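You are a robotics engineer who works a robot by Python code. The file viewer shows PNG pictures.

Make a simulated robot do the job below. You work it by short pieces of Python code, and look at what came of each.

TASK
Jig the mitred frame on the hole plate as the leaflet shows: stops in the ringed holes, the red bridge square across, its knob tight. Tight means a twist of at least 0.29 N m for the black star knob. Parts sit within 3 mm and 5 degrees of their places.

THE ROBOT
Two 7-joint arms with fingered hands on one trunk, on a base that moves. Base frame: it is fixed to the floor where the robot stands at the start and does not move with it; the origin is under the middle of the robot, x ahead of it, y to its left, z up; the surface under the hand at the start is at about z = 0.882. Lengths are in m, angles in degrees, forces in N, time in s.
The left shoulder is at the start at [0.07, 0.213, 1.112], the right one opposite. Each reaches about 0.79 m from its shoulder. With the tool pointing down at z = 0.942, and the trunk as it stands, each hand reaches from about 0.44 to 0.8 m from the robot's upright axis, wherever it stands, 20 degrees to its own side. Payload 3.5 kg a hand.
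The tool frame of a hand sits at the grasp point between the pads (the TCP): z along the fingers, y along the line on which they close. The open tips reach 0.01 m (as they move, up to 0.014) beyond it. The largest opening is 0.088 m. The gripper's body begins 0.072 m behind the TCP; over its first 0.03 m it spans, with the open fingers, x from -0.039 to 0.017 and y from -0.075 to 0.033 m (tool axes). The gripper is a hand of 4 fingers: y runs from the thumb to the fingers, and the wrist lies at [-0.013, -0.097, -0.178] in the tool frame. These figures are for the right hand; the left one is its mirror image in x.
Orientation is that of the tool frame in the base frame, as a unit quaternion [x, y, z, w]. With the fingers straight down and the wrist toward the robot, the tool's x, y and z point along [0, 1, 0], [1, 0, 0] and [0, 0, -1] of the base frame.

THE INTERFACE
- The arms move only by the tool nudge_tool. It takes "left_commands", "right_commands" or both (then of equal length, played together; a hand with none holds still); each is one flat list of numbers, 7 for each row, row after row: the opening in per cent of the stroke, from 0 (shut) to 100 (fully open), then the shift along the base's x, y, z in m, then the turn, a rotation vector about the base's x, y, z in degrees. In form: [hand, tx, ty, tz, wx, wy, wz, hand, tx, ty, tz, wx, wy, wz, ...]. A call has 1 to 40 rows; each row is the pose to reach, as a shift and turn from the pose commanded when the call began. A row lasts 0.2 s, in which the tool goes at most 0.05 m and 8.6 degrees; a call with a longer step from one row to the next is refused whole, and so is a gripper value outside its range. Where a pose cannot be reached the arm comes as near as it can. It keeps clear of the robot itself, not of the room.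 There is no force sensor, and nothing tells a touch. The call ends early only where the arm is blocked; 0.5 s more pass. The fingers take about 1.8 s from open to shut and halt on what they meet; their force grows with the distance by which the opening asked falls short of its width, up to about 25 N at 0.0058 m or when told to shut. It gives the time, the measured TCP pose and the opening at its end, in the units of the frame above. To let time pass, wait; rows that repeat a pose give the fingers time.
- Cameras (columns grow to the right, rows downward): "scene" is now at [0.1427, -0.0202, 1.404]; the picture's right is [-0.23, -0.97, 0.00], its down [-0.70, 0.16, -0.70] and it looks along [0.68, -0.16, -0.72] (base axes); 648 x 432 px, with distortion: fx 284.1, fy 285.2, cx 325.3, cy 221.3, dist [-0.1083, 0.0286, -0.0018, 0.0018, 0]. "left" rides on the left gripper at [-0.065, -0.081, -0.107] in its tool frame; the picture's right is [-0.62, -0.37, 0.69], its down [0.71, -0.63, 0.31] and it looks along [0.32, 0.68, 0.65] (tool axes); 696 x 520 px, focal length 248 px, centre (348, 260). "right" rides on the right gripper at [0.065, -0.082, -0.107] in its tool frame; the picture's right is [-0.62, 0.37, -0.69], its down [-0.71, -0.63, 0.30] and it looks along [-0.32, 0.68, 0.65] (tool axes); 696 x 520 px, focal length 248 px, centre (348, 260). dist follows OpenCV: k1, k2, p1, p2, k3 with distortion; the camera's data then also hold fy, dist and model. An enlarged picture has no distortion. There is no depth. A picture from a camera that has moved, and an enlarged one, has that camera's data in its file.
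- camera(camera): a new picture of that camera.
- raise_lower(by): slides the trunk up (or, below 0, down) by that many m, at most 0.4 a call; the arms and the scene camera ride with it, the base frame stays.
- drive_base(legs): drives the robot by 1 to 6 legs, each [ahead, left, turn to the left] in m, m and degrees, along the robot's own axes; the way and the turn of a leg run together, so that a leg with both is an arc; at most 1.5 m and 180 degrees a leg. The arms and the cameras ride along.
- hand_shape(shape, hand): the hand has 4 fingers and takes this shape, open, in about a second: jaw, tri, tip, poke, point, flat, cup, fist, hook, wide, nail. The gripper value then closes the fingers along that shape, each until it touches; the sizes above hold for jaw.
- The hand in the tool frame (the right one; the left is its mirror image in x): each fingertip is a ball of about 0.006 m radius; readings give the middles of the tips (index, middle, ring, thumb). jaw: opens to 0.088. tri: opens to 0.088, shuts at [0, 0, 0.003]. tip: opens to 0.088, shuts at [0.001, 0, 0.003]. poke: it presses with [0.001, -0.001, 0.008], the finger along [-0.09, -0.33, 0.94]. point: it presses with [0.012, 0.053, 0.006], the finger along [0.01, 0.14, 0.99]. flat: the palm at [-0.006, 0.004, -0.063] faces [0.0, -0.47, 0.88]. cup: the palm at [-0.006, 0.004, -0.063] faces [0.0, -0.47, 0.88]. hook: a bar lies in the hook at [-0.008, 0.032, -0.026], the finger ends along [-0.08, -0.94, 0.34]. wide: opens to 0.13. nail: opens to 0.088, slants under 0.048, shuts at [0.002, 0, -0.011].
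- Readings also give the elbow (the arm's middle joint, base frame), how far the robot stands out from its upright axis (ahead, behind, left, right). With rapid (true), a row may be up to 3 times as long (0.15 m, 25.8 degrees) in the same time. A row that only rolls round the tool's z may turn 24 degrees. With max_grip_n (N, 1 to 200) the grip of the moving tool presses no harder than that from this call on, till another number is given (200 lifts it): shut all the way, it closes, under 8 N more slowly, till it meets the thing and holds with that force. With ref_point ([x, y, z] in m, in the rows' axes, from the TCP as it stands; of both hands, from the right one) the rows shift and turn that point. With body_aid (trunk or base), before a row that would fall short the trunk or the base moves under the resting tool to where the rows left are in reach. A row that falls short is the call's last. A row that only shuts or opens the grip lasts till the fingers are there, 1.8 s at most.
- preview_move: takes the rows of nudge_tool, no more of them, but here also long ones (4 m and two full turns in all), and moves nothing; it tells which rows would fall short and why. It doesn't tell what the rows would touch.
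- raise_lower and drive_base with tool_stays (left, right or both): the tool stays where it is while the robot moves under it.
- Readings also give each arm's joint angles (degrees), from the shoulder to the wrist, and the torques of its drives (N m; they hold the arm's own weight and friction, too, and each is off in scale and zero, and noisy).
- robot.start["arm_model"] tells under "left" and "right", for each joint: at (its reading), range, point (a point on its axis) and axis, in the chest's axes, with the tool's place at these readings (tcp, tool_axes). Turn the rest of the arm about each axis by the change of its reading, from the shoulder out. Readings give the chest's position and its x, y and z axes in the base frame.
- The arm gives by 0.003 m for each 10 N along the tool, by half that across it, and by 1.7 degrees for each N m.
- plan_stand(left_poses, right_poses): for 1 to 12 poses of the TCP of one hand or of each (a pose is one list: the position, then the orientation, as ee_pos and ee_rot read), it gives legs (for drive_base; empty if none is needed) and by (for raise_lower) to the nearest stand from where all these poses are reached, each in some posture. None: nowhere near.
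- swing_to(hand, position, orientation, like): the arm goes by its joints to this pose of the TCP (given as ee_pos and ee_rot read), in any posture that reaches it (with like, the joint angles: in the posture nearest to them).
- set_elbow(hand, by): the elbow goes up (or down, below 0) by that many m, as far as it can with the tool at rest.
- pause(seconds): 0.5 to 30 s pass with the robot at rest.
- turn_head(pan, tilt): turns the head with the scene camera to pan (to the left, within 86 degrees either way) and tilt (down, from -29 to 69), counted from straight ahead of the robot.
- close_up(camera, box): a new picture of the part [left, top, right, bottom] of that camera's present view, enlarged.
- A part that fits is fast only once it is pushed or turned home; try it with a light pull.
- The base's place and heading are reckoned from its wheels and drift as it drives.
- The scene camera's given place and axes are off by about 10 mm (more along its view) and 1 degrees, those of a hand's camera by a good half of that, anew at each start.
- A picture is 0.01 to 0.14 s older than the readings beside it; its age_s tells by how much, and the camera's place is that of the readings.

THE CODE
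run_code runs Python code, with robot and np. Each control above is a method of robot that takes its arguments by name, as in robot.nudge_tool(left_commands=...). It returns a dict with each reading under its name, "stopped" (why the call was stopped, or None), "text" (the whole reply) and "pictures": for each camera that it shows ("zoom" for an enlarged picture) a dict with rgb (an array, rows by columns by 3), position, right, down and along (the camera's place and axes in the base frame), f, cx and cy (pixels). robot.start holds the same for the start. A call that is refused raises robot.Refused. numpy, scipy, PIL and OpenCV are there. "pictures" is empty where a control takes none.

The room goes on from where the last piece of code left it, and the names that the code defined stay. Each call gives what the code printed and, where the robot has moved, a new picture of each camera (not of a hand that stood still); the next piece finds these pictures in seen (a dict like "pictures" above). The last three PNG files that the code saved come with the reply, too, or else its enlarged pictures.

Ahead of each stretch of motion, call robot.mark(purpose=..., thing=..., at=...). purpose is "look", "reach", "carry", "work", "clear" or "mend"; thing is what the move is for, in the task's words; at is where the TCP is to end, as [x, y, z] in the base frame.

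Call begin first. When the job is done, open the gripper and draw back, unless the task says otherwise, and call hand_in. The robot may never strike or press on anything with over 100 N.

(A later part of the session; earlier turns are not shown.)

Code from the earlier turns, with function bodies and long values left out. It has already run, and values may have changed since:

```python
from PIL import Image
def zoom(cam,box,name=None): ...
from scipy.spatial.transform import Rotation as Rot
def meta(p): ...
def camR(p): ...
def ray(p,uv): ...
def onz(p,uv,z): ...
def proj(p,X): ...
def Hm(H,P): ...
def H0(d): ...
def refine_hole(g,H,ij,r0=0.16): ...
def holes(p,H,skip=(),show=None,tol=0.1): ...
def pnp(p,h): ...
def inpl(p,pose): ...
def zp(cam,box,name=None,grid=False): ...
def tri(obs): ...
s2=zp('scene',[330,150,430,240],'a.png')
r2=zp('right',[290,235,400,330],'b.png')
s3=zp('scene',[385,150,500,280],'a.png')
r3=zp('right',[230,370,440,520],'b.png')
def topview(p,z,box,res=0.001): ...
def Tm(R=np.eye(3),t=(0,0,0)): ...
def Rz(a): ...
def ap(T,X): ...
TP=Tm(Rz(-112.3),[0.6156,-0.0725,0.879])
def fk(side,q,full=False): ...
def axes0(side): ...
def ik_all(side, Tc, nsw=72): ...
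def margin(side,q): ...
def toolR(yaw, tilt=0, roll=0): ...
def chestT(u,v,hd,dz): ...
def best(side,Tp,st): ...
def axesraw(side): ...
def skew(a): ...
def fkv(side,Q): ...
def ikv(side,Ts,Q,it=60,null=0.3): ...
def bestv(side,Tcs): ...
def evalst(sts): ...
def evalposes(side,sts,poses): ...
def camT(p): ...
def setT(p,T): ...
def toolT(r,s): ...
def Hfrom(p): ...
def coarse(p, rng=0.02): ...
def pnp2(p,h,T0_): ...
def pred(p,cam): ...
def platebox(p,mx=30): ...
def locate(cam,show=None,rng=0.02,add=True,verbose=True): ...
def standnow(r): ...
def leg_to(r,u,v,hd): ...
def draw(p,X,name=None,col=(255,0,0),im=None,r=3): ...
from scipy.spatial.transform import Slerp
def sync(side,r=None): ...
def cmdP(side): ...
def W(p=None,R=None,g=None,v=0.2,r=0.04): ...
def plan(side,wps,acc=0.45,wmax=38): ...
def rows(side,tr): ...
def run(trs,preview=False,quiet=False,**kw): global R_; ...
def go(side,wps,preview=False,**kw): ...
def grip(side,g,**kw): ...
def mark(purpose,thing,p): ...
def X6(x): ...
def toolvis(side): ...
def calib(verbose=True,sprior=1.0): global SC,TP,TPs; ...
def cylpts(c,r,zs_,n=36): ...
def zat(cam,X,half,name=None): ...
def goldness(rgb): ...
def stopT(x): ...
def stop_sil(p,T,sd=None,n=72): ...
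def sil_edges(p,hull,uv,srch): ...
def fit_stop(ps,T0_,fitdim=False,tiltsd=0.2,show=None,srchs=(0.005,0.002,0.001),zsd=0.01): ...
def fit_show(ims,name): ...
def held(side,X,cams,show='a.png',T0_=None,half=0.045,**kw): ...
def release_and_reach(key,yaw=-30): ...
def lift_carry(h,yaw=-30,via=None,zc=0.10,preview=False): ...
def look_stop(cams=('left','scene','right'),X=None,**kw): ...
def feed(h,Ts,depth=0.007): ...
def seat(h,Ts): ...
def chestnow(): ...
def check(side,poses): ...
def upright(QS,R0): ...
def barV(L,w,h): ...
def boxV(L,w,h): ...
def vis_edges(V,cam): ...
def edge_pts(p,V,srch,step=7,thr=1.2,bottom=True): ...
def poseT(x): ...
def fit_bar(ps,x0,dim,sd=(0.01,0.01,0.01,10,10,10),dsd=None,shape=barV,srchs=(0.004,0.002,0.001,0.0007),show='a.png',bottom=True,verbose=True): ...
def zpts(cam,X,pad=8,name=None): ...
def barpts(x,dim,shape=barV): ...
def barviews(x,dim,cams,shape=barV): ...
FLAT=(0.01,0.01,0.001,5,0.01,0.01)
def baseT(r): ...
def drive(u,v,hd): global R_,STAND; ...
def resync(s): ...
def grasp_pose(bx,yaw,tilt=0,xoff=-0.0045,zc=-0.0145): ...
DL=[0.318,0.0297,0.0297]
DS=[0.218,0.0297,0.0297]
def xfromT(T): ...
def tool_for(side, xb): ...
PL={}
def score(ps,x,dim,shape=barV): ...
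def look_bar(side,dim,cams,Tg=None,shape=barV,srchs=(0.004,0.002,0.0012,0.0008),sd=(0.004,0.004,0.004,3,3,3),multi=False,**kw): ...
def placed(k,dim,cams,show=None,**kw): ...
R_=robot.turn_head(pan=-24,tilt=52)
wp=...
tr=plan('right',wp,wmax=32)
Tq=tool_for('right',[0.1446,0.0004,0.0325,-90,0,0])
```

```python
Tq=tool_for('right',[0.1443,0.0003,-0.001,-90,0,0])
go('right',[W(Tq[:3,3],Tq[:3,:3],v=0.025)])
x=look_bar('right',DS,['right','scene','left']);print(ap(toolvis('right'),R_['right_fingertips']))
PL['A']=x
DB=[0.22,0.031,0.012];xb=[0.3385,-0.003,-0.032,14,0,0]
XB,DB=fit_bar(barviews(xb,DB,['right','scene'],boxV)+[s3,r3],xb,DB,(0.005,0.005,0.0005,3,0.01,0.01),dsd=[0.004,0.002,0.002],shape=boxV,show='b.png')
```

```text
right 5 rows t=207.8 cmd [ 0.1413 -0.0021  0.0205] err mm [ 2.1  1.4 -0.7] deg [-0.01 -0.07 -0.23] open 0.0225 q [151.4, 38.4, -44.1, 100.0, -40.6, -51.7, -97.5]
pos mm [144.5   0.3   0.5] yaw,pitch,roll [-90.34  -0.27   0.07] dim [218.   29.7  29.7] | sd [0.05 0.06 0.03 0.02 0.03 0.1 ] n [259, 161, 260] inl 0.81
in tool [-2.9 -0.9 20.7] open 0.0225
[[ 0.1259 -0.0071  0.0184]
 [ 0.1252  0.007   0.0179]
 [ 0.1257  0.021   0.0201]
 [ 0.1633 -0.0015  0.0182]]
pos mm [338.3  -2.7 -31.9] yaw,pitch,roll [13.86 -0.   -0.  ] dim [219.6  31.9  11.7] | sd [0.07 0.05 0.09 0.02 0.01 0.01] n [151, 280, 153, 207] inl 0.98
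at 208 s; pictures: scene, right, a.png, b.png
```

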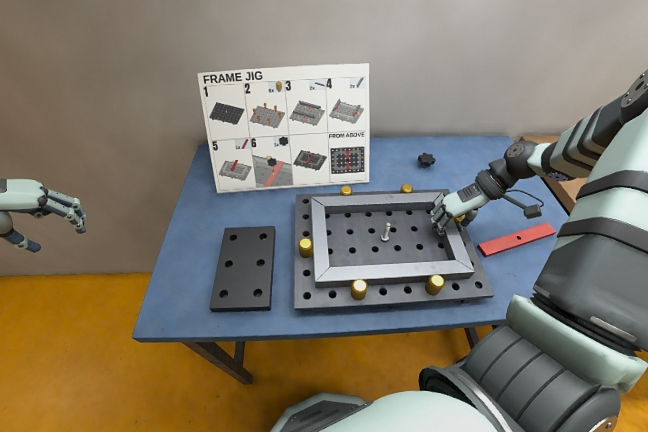

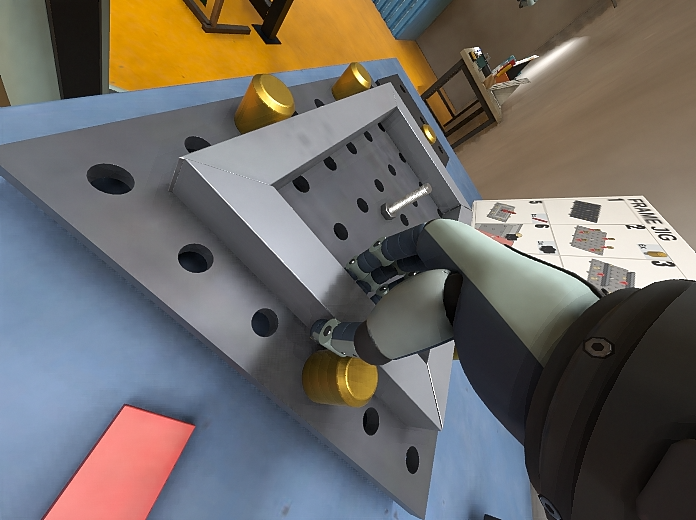

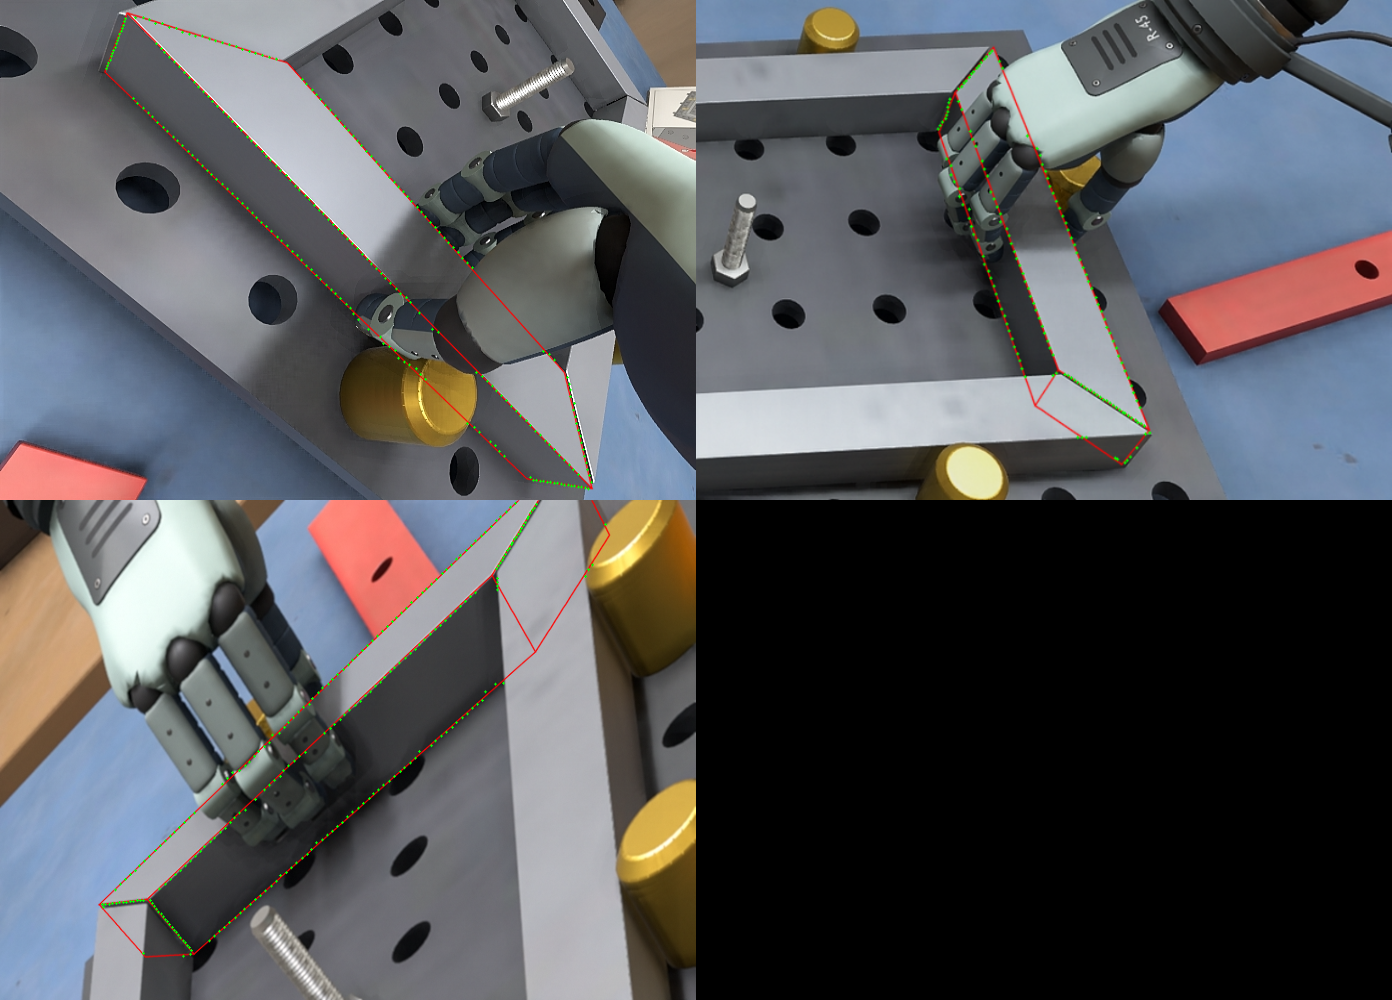

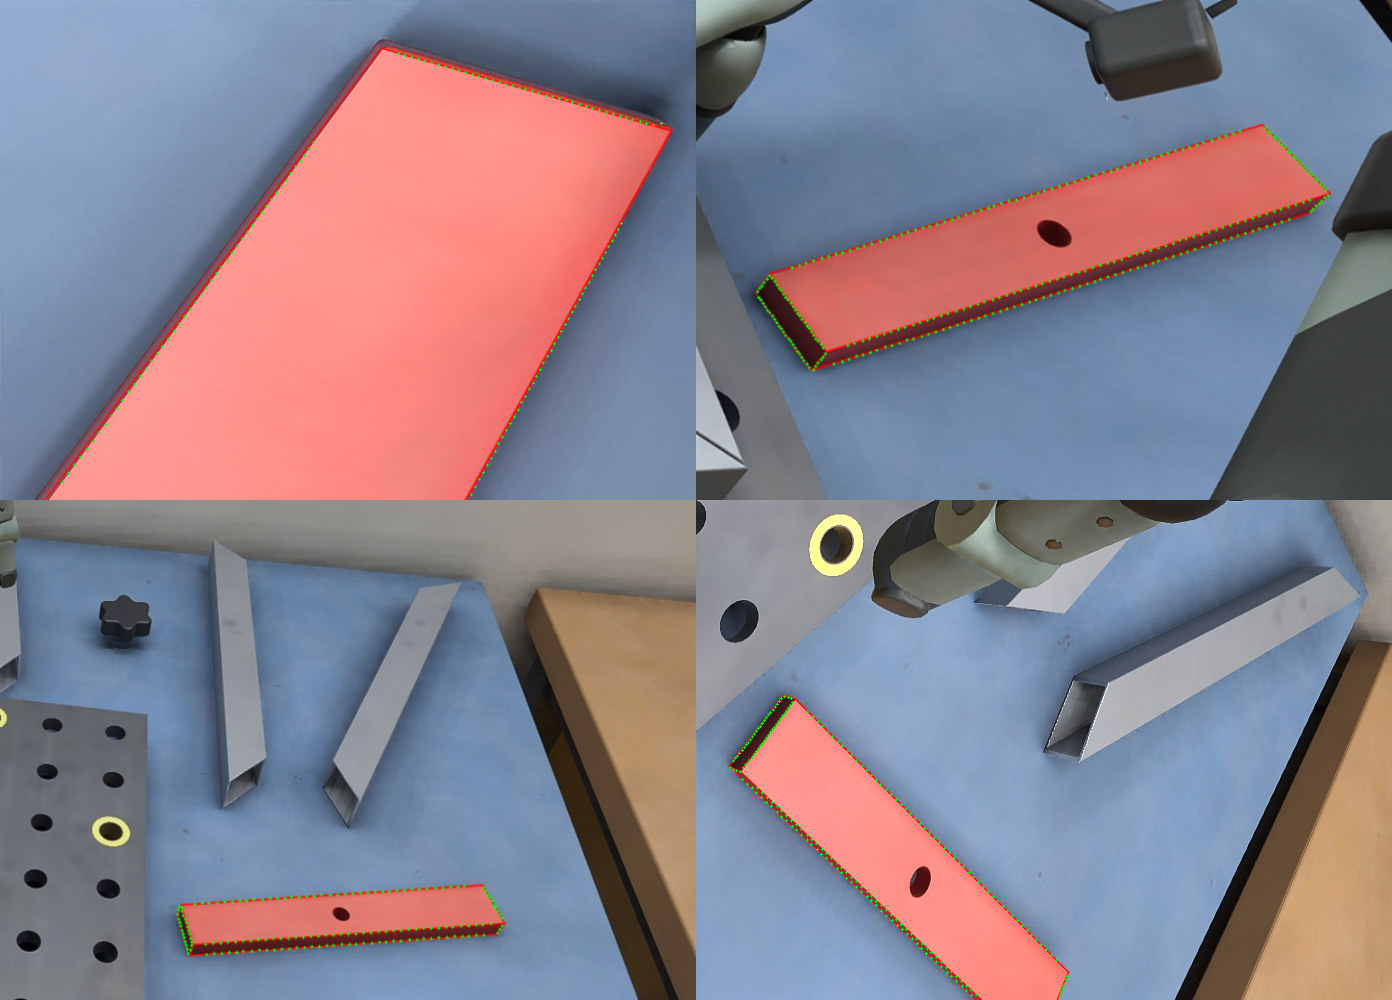

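```python
DB=[0.2197,0.0318,0.0118]
c0=cmdP('right')[:3,3]
RB=toolR(13.86,4);print(RB@np.array([[0.005,0.018,0.003],[-0.009,0.018,0.003],[-0.023,0.018,0.0003],[0,-0.02,0.002]]).T)
pB=np.array([XB[0],XB[1],-0.032+0.0065])-RB@[-0.002,-0.001,0.003];print(pB)
sl=Slerp([0,1],Rot.from_matrix([cmdP('right')[:3,:3],RB]))
wp=[W(c0+[0,-0.003,0.035],v=0.08,r=0.01),W(c0+[0.01,-0.004,0.07],sl(0.08).as_matrix(),r=0.03),W(pB+[-0.003,0,0.07],RB,54,r=0.03),W(pB+[-0.002,0,0.014],v=0.08)]
r=go('right',wp,preview=True)
if 'every row is in reach' in r['text']:
    mark('clear','short bar',c0+[0,0,0.07]);grip('right',47,quiet=True)
    mark('reach','red bridge',pB);go('right',wp)
    x=look_bar('right',DB,['right','scene'],Tg=poseT(XB),sd=FLAT,shape=boxV)
    print(toolvis('right')[:3,3],ap(toolvis('right'),R_['right_fingertips']))
    for k,dim in [('D',DL),('E',DL),('C',DS),('A',DS)]: placed(k,dim,['scene'])
```

```text
[[-0.0094  0.0042  0.0179  0.0047]
 [ 0.0162  0.0196  0.023  -0.0195]
 [-0.0026 -0.0036 -0.0019 -0.002 ]]
[ 0.3363 -0.0022 -0.0224]
18 rows: every row is in reach
right fingertips at the last pose, as now bent (base frame): [[0.502, -0.381, 0.871], [0.5, -0.395, 0.87], [0.497, -0.409, 0.872], [0.464, -0.38, 0.871]]
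right 18 rows t=213.1 cmd [ 0.3343 -0.0022 -0.0084] err mm [ 1.6 -1.7 -2.6] deg [-0.23 -0.11 -0.24] open 0.0465 q [149.9, 48.3, -76.0, 93.8, -57.3, -12.2, -46.2]
right few holes 3
pos mm [338.3  -4.3 -31.9] yaw,pitch,roll [13.84 -0.   -0.  ] dim [219.7  31.8  11.8] | sd [0.05 0.05 0.07 0.03 0.01 0.01] n [285, 175] inl 0.77
in tool [-3.7 -1.1 21.4] open 0.0465
[ 0.3359 -0.0037 -0.0103] [[ 0.3244  0.0232 -0.0135]
 [ 0.3379  0.0261 -0.0158]
 [ 0.3516  0.0309 -0.0122]
 [ 0.3431 -0.0329 -0.0127]]
pos mm [-0.7 95.1  0.1] yaw,pitch,roll [0.04 0.   0.05] dim [318.   29.7  29.7] | sd [0.11 0.15 0.17 0.05 0.05 0.05] n [280] inl 0.88
pos mm [  0.3 -95.4  -0.1] yaw,pitch,roll [-179.91    0.01   -0.01] dim [318.   29.7  29.7] | sd [0.13 0.1  0.17 0.03 0.05 0.05] n [261] inl 0.84
pos mm [-144.2   -0.9   -0.2] yaw,pitch,roll [90.68  0.05  0.  ] dim [218.   29.7  29.7] | sd [0.05 0.19 0.19 0.05 0.05 0.05] n [132] inl 0.95
pos mm [144.4  -0.2   0.1] yaw,pitch,roll [-90.3    0.07   0.02] dim [218.   29.7  29.7] | sd [0.12 0.17 0.19 0.05 0.05 0.05] n [179] inl 0.94
at 213 s; pictures: scene, right, a.png
```

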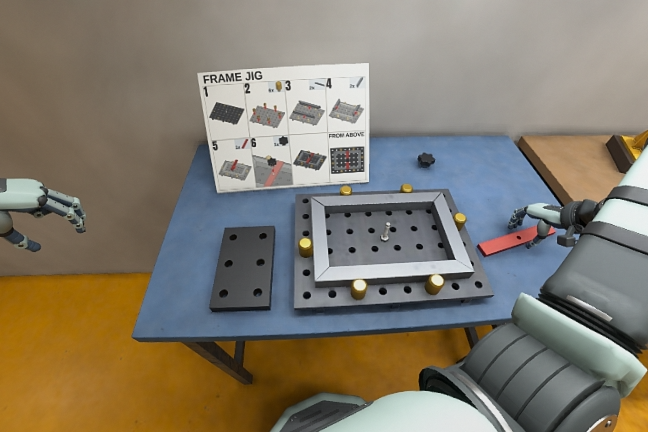

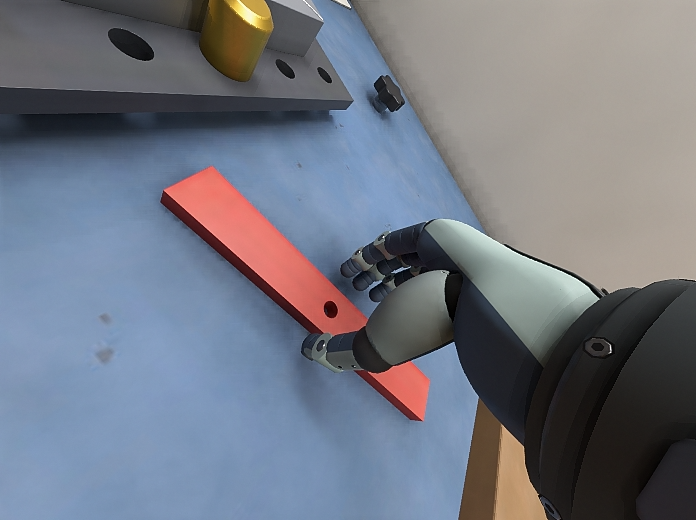

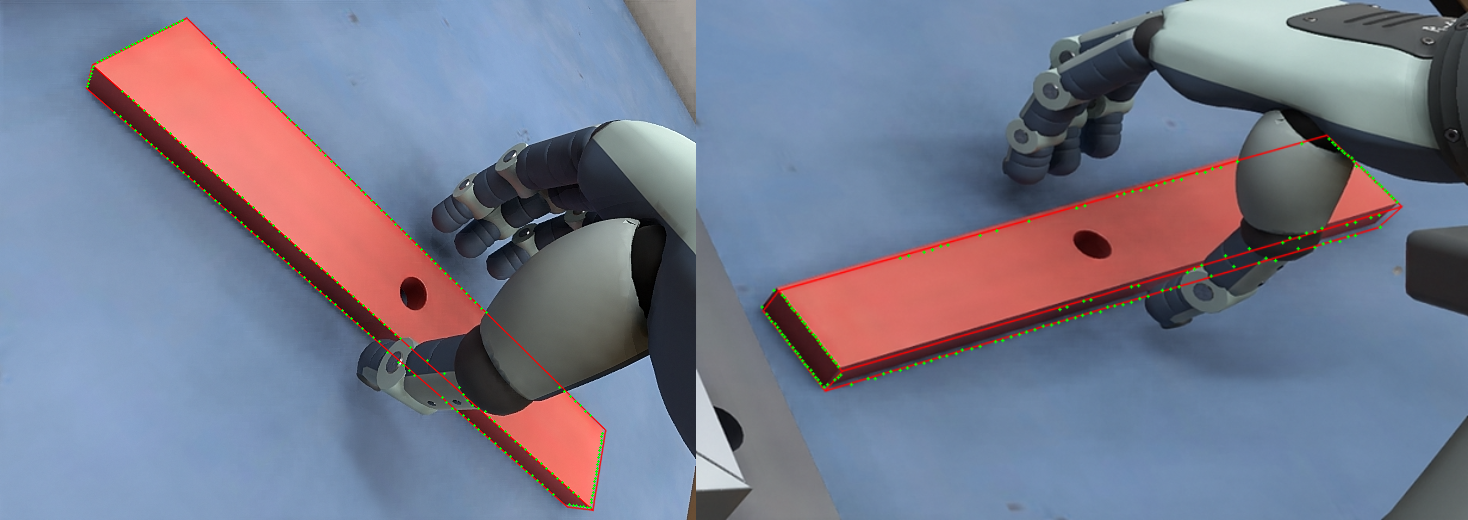

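```python
c0=cmdP('right')[:3,3]
tr=plan('right',[W(c0+[0,0,-0.0115],g=50,v=0.025)]);run({'right':tr})
x=look_bar('right',DB,['right'],Tg=poseT(XB),sd=FLAT,shape=boxV,show=None);print(ap(toolvis('right'),R_['right_fingertips'])[:,2]-x[2],R_['right_joint torques'])
locate('scene',verbose=False);m_=np.array([*XB[:2],-0.022]);fit_show([zat('right',m_,0.04)['rgb'],zat('scene',m_,0.04)['rgb']],'a.png')
```

```text
right 3 rows t=214.1 cmd [ 0.3343 -0.0022 -0.0199] err mm [ 0.7 -1.4 -0.1] deg [-0.27 -0.21 -0.08] open 0.0429 q [148.9, 49.4, -74.8, 93.6, -56.6, -11.3, -47.0]
right few holes 2
pos mm [338.5  -2.  -31.7] yaw,pitch,roll [13.91 -0.   -0.  ] dim [219.7  31.8  11.8] | sd [0.06 0.05 0.08 0.03 0.01 0.01] n [278] inl 0.96
in tool [-3.6 -0.8 10.9] open 0.0429
[0.0081 0.0058 0.0089 0.0083] [4.8, -11.61, -0.47, -3.69, -0.66, 0.26, -0.19]
at 214 s; pictures: scene, right, a.png
```

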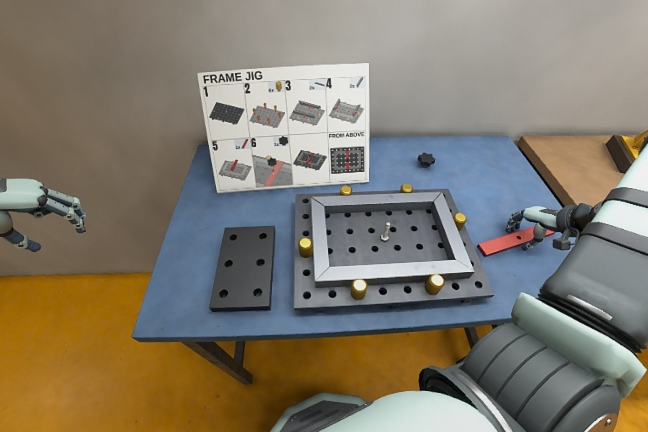

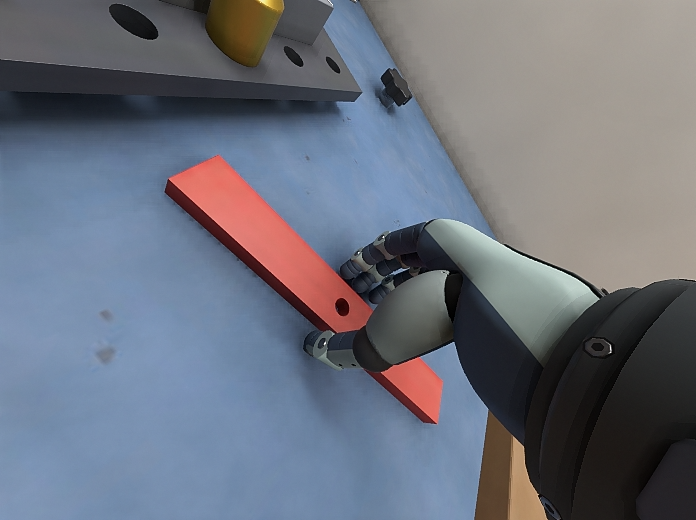

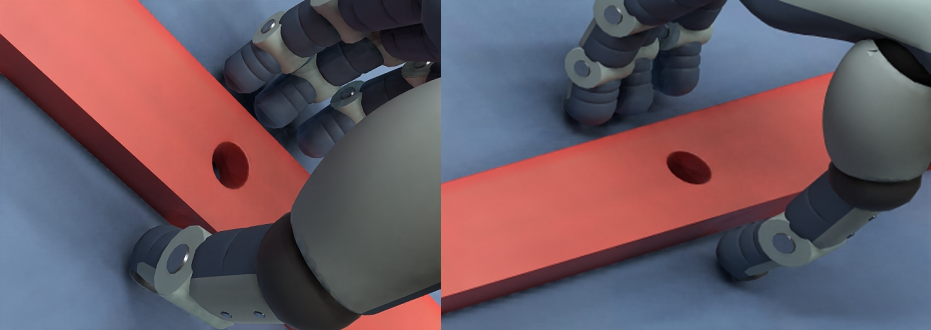

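```python
Cp=cmdP('right');T1=Tm(Cp[:3,:3],Cp[:3,3]+[0,0,-0.0008])
run({'right':[(46,TP@T1),(0,TP@T1)]},max_grip_n=18);print(R_['right_fingertips'],R_['right_joint torques'])
x=look_bar('right',DB,['right'],Tg=poseT(x),sd=FLAT,shape=boxV,show=None)
mark('carry','red bridge',(0,0,0.04))
go('right',[W(T1[:3,3]+[0,0,0.012],v=0.03)]);print(R_['right_fingertips'],R_['right_joint torques'])
x=look_bar('right',DB,['right','scene'],shape=boxV,multi=True)
m_=x[:3]+[0,0,0.01];fit_show([zat('right',m_,0.04)['rgb'],zat('scene',m_,0.04)['rgb']],'b.png')
```

```text
right 2 rows t=215.9 cmd [ 0.3343 -0.0022 -0.0207] err mm [ 1.1  0.1 -1.3] deg [-0.22 -0.11 -0.08] open 0.0275 q [148.7, 49.5, -74.4, 93.5, -56.4, -11.2, -46.9]
[[0.0046, 0.0197, 0.0028], [-0.0091, 0.0204, 0.0034], [-0.0228, 0.0195, 0.0003], [-0.0002, -0.0186, 0.0017]] [4.65, -12.36, 0.7, -3.95, -0.92, 0.49, -0.14]
right few holes 2
pos mm [336.2   0.  -32.5] yaw,pitch,roll [13.77 -0.   -0.  ] dim [219.7  31.8  11.8] | sd [0.06 0.06 0.08 0.03 0.01 0.01] n [277] inl 0.96
in tool [-3.6  0.2  9.9] open 0.0275
right 3 rows t=217.5 cmd [ 0.3343 -0.0022 -0.0087] err mm [ 2.3  0.9 -0.9] deg [-0.17 -0.01 -0.24] open 0.0273 q [150.0, 47.9, -76.1, 93.9, -57.4, -12.3, -45.9]
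[[0.0046, 0.0197, 0.0028], [-0.0091, 0.0204, 0.0034], [-0.0228, 0.0195, 0.0003], [-0.0002, -0.0186, 0.0017]] [5.48, -14.51, -0.4, -4.74, -1.43, 0.7, -0.2]
right few holes 3
pos mm [338.7  -0.3 -19.8] yaw,pitch,roll [13.05  0.2   0.51] dim [219.7  31.8  11.8] | sd [0.05 0.06 0.07 0.03 0.03 0.18] n [274, 235] inl 0.88
in tool [-3.7  0.4 10.6] open 0.0273
at 217 s; pictures: scene, right, a.png, b.png
```

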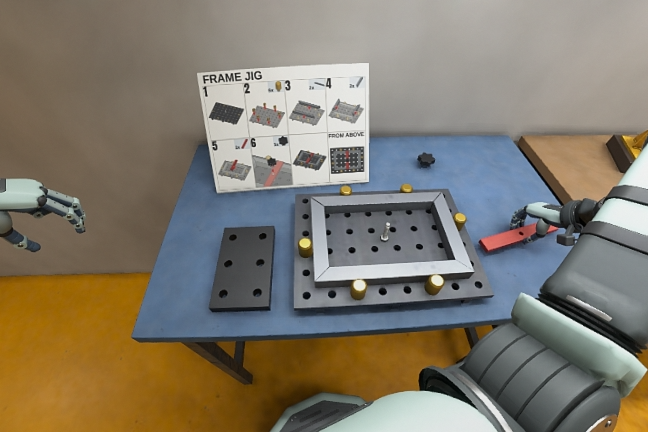

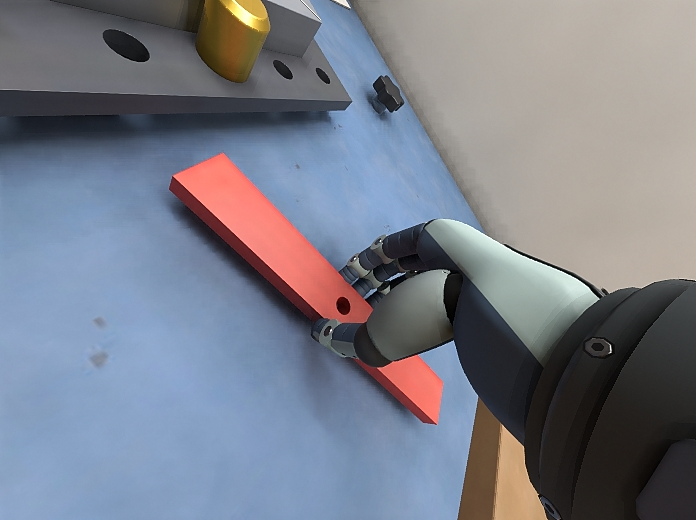

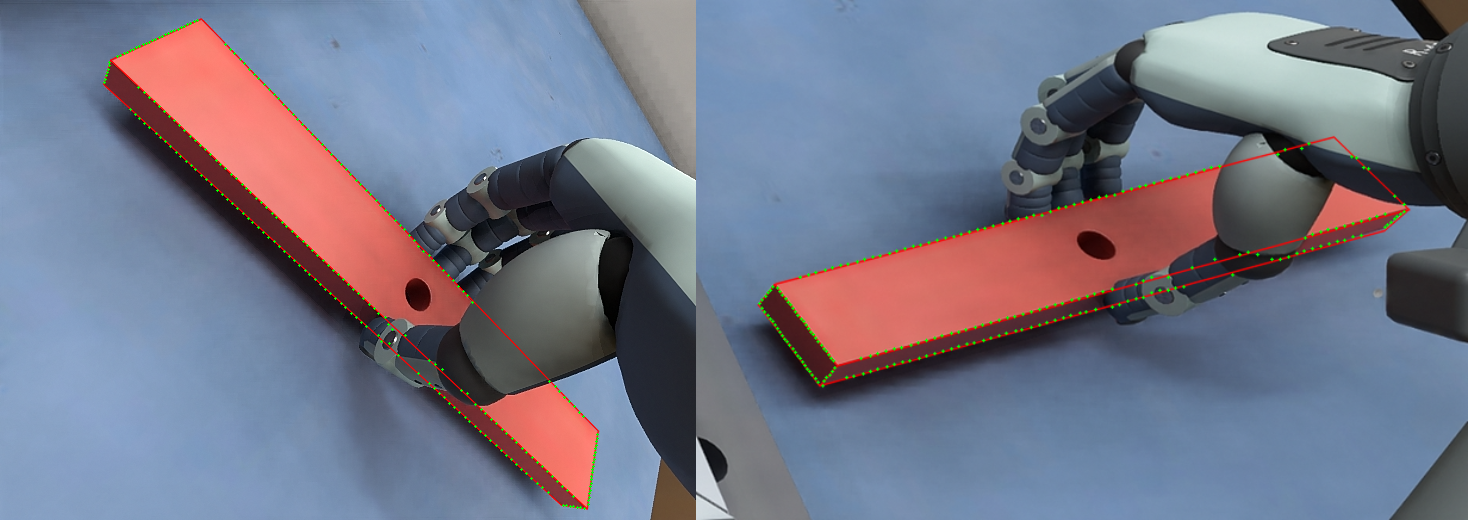

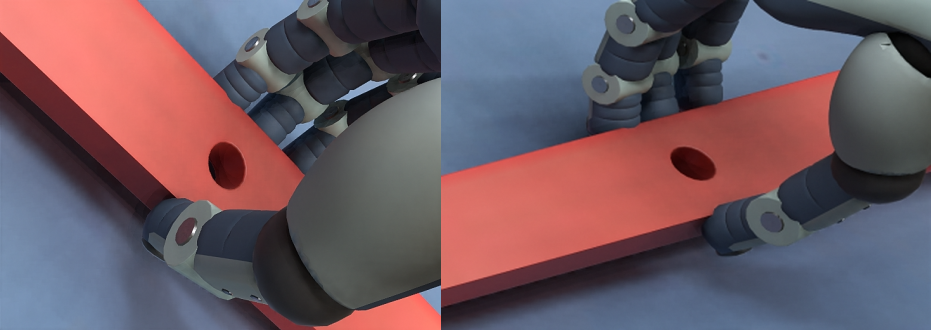

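```python
Tq=tool_for('right',[0,0,0.060,90,0,0]);pq=Tq[:3,3];c0=cmdP('right')[:3,3];print(pq)
sl=Slerp([0,1],Rot.from_matrix([cmdP('right')[:3,:3],Tq[:3,:3]]))
wp=[W(c0+[0,0,0.088],sl(0.08).as_matrix(),v=0.12,r=0.035),W((0.16,0.025,0.085),sl(0.55).as_matrix(),r=0.08,v=0.16),W(pq+[0.002,0,0.012],Tq[:3,:3],r=0.008,v=0.15),W(pq,v=0.04)]
tr=plan('right',wp,acc=0.35,wmax=32);r=run({'right':tr},preview=True)
if 'every row is in reach' in r['text']:
    run({'right':tr});print(R_['right_fingertips'])
    x=look_bar('right',DB,['right','scene','left'],shape=boxV,multi=True)
```

```text
[ 0.0008 -0.0048  0.0711]
19 rows: every row is in reach
right fingertips at the last pose, as now bent (base frame): [[0.61, -0.053, 0.95], [0.623, -0.059, 0.949], [0.636, -0.064, 0.952], [0.6, -0.092, 0.951]]
right 19 rows t=222.1 cmd [ 0.0008 -0.0048  0.0711] err mm [ 3.3  0.5 -1.6] deg [ 0.03 -0.01 -0.31] open 0.0271 q [142.7, 9.2, -45.1, 110.8, -68.4, -33.7, -71.9]
[[0.0046, 0.0197, 0.0028], [-0.0091, 0.0204, 0.0034], [-0.0228, 0.0195, 0.0003], [-0.0002, -0.0186, 0.0017]]
pos mm [ 3.6 -2.5 58.3] yaw,pitch,roll [89.84  0.81  0.03] dim [219.7  31.8  11.8] | sd [0.04 0.05 0.03 0.03 0.03 0.14] n [262, 179, 262] inl 0.76
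in tool [-4.1  0.3 11.1] open 0.0271
at 222 s; pictures: scene, right, a.png
```

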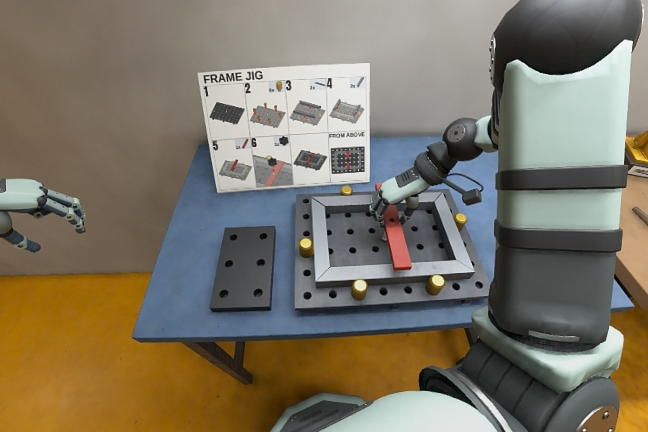

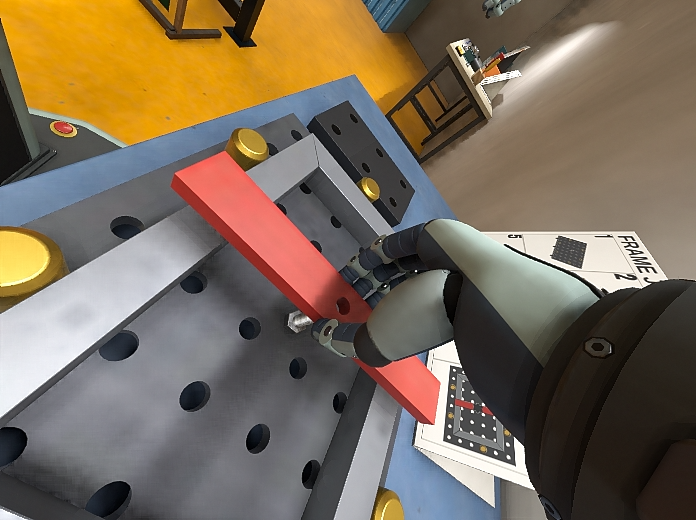

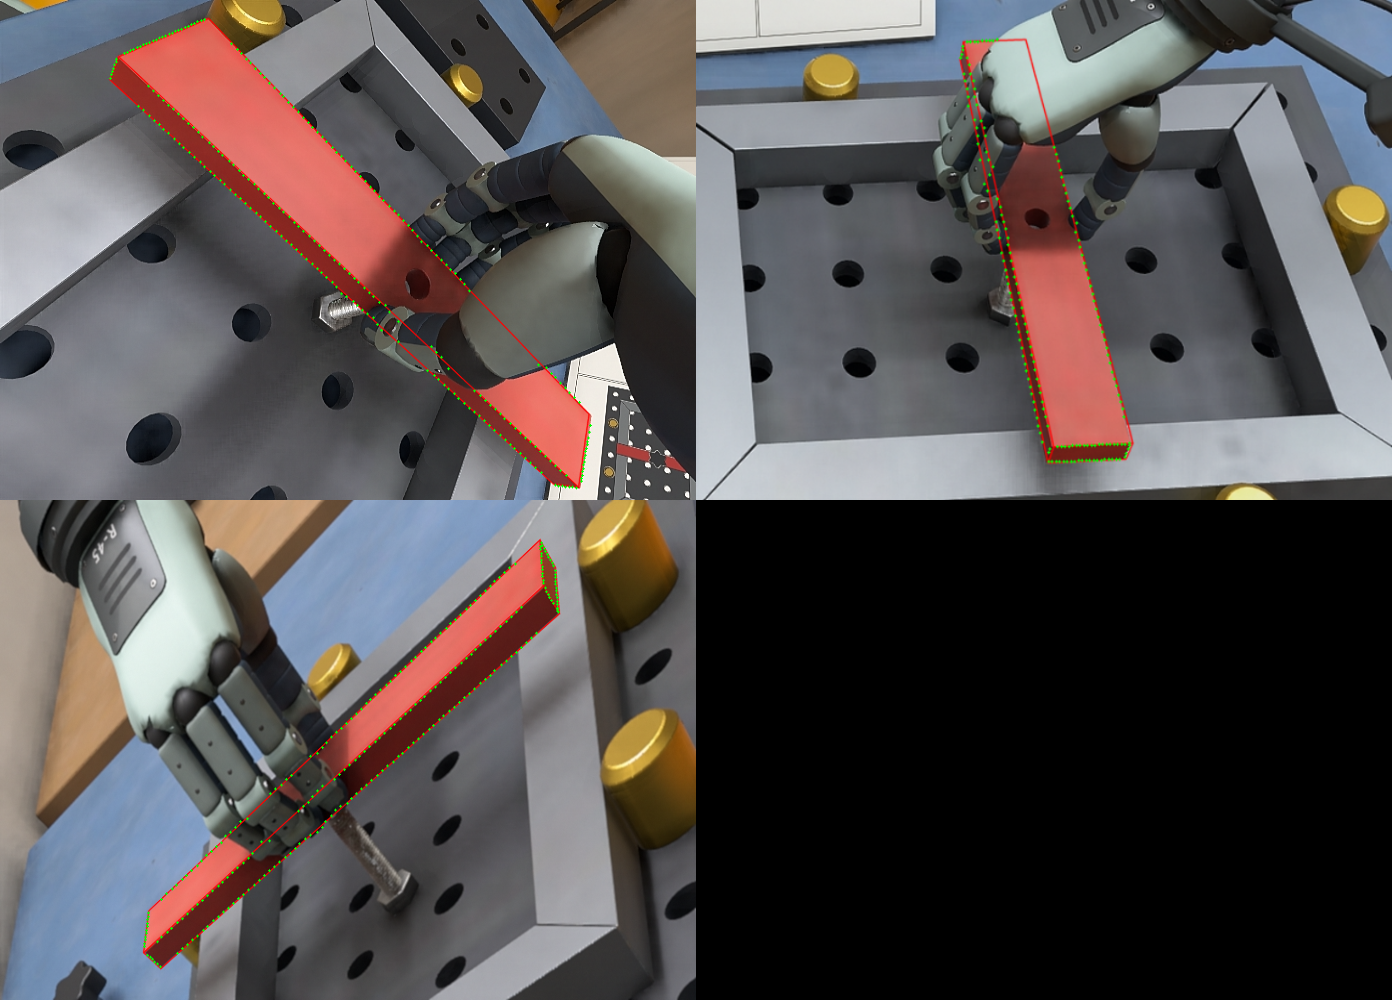

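```python
Tq=tool_for('right',[0,0,0.0555,90,0,0])
go('right',[W(Tq[:3,3],Tq[:3,:3],v=0.018)])
x=look_bar('right',DB,['right','scene','left'],shape=boxV,show=None)
ims=[]
for k in ['right','scene','left']:
    p=zat(k,np.array([0,0,0.056]),0.022);im=draw(p,ap(poseT(x),cylpts((0,0),0.006,[0.0118],30)),r=1,col=(0,255,0));ims.append(draw(p,cylpts((0,0),0.005,[0.04,0.051],30),im=im,r=1,col=(0,255,255)))
fit_show(ims,'a.png')
```

```text
right 2 rows t=222.9 cmd [-0.0028 -0.0025  0.0683] err mm [ 2.7 -0.3 -0.1] deg [-0.18 -0.08 -0.22] open 0.0271 q [142.5, 8.7, -44.6, 110.8, -68.2, -32.9, -72.1]
pos mm [ 0.   0.3 57. ] yaw,pitch,roll [89.99  0.2  -0.36] dim [219.7  31.8  11.8] | sd [0.04 0.04 0.03 0.02 0.03 0.13] n [267, 178, 270] inl 0.86
in tool [-3.9  0.  10.7] open 0.0271
at 223 s; pictures: scene, right, a.png
```

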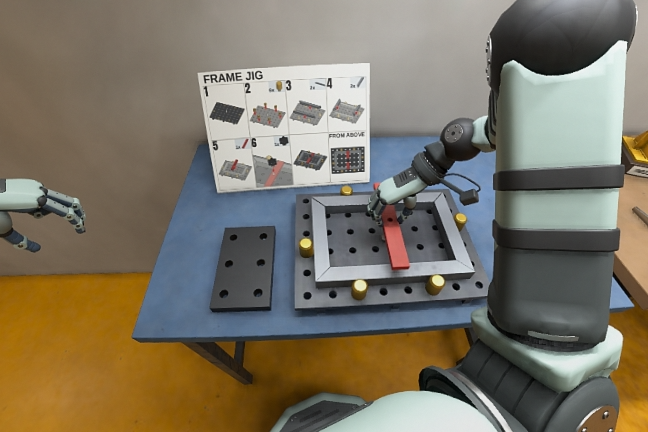

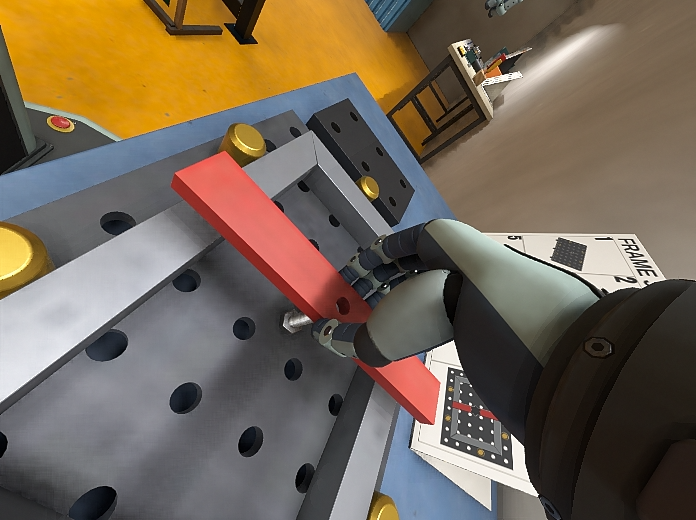

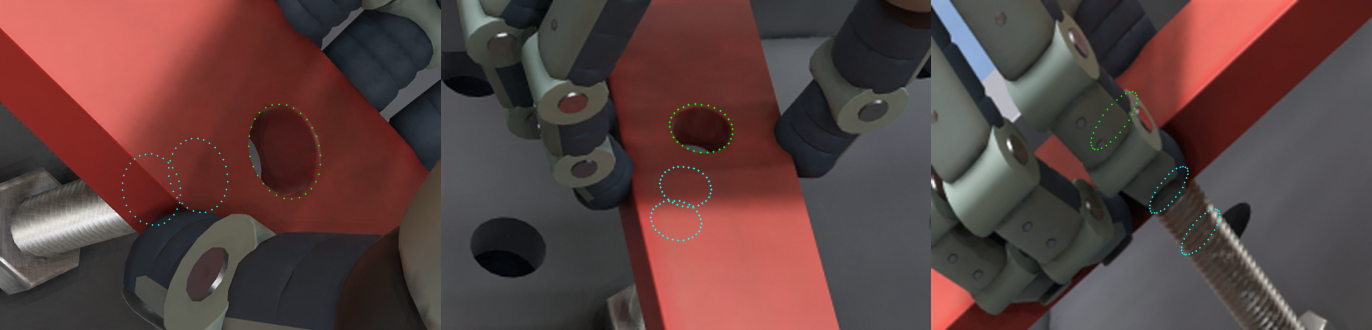

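```python
Tq=tool_for('right',[0,0.0001,0.046,90,0,0])
go('right',[W(Tq[:3,3],Tq[:3,:3],v=0.02)])
x=look_bar('right',DB,['right','scene','left'],shape=boxV,show=None)
if x[2]<0.0485 and abs(x[4])<2 and abs(x[5])<3:
    Tq=tool_for('right',[0,0,0.029,90,0,0])
    go('right',[W(Tq[:3,3],Tq[:3,:3],v=0.025)])
    x=look_bar('right',DB,['right','scene','left'],shape=boxV)
```

```text
right 4 rows t=224.0 cmd [-0.0028 -0.0028  0.0573] err mm [ 1.7  0.6 -0.7] deg [-0.   -0.01 -0.35] open 0.0271 q [141.1, 9.2, -44.3, 111.3, -67.7, -31.1, -73.8]
pos mm [-0.5 -0.1 46.8] yaw,pitch,roll [89.66 -0.36 -0.19] dim [219.7  31.8  11.8] | sd [0.04 0.04 0.03 0.02 0.02 0.12] n [271, 180, 277] inl 0.86
in tool [-3.9 -0.2 10.8] open 0.0271
right 4 rows t=225.2 cmd [-0.0022 -0.0026  0.0396] err mm [2.  0.9 1.2] deg [ 0.14 -0.24 -0.11] open 0.0259 q [138.2, 10.0, -43.1, 110.5, -67.0, -29.7, -75.2]
pos mm [-0.7  0.3 30. ] yaw,pitch,roll [89.2  -0.01 -0.32] dim [219.7  31.8  11.8] | sd [0.03 0.04 0.03 0.02 0.02 0.12] n [274, 182, 276] inl 0.83
in tool [-3.2 -0.5 10.8] open 0.0259
at 225 s; pictures: scene, right, a.png
```

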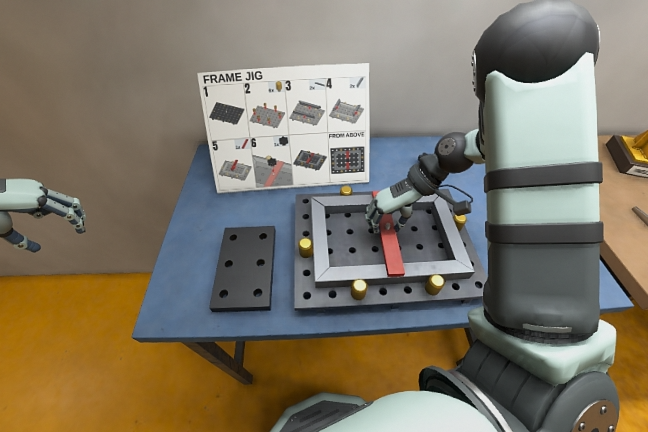

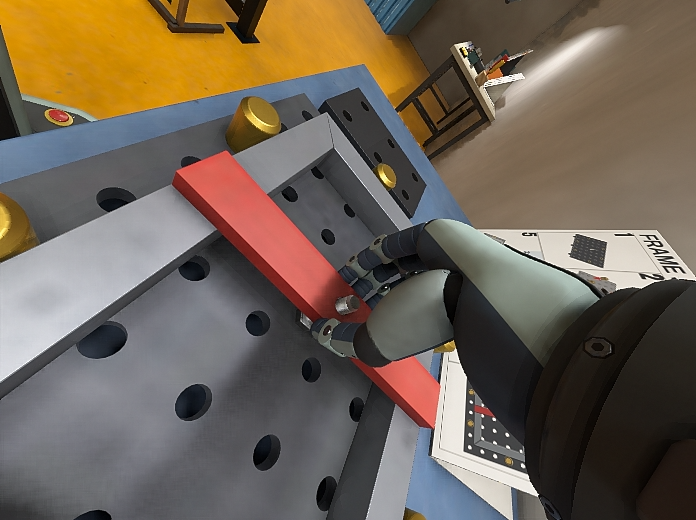

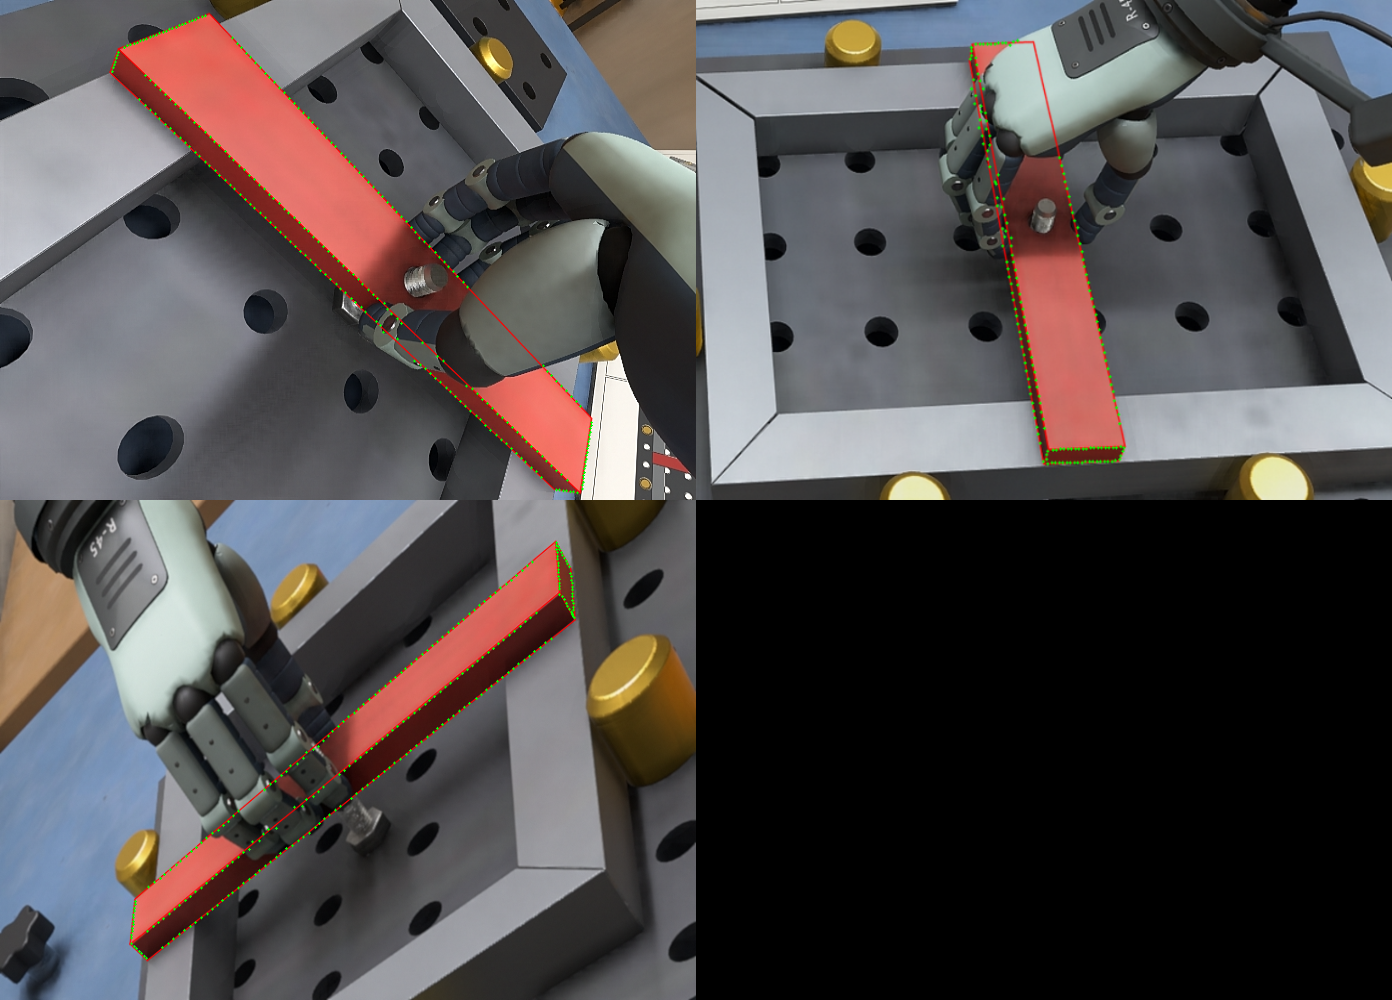

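```python
Tq=tool_for('right',[-0.0002,0,0.0298,90.5,0,0])
go('right',[W(Tq[:3,3],Tq[:3,:3],v=0.01)])
mark('clear','red bridge',cmdP('right')[:3,3]+[0,0,0.05]);grip('right',56,quiet=True)
PL['B']=look_bar('right',DB,['right','scene','left'],Tg=poseT(x),shape=boxV,show=None)
K0=np.array([0.1795,0.2784,-0.008])
ka=zat('scene',K0,0.04);kb=zat('left',K0,0.04)
fit_show([ka['rgb'],kb['rgb']],'a.png')
tv=[topview(p,0.0,[0.1795-0.04,0.1795+0.04,0.2784-0.04,0.2784+0.04],0.0002) for p in [ka,s2,r2]]
Image.fromarray(np.clip(np.hstack(tv)*1.6,0,255).astype(np.uint8)).save('b.png')
```

```text
right 2 rows t=225.9 cmd [-0.0016 -0.003   0.0394] err mm [1.8 1.2 1.4] deg [ 0.14  0.05 -0.26] open 0.0251 q [138.0, 10.7, -43.1, 109.9, -67.6, -30.5, -76.1]
right few holes 5
pos mm [-0.8  0.1 30.2] yaw,pitch,roll [89.14  0.06 -0.67] dim [219.7  31.8  11.8] | sd [0.04 0.05 0.03 0.02 0.02 0.12] n [239, 188, 271] inl 0.83
in tool [-2.2 -0.8  8. ] open 0.0483
at 227 s; pictures: scene, right, a.png, b.png
```

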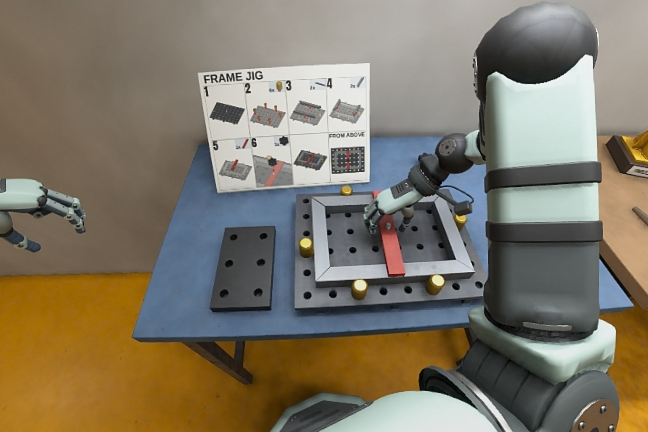

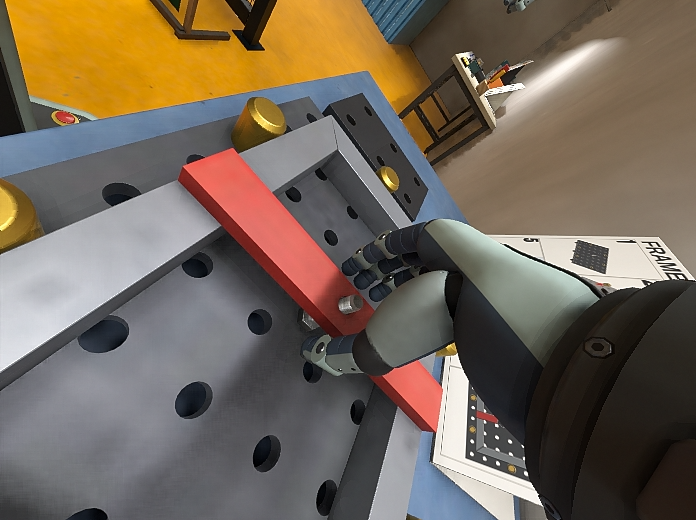

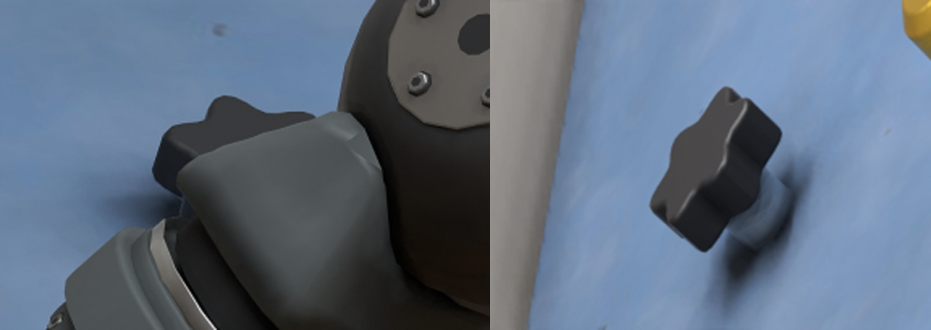

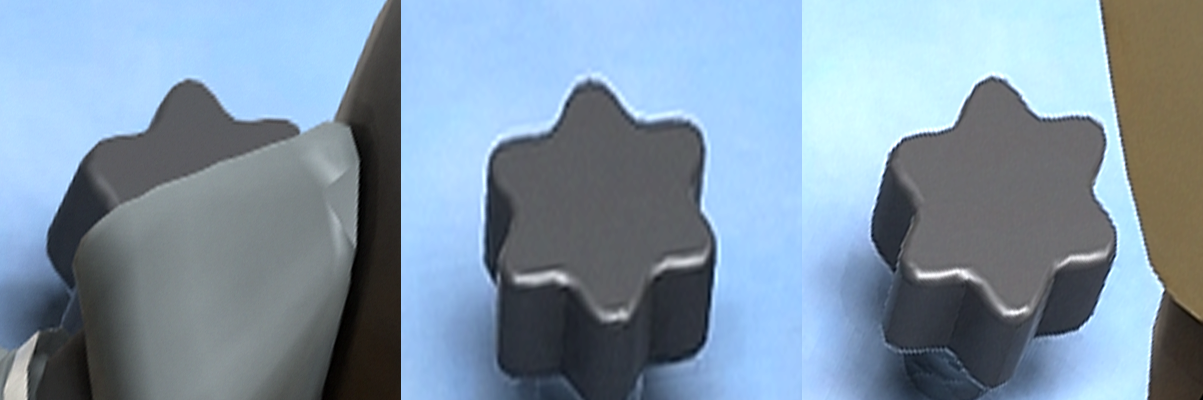

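```python
def pv(side,poses):
    r=robot.preview_move(**{side+'_commands':rows(side,[(56,TP@Tm(toolR(*p[1:]),p[0])) for p in poses])});print(r['text'].split('\n')[0][:400]);return r
pv('right',[((0,0,0.078),y) for y in range(90,200,10)]);
pv('right',[((0,0,0.078),y) for y in range(90,-50,-10)]);
pv('right',[((0,0,0.09),90),((0.09,0.14,0.1),35),((0.1795,0.2784,0.06),-24),((0.1795,0.2784,-0.004),-24),((0.1795,0.2784,0.1),-24),((0.09,0.14,0.11),40),((0,0,0.09),100),((0,0,0.08),150),((0,0,0.08),90),((0,0,0.08),30)]);
```

```text
every row is in reach
every row is in reach
every row is in reach
at 227 s; pictures: scene
```

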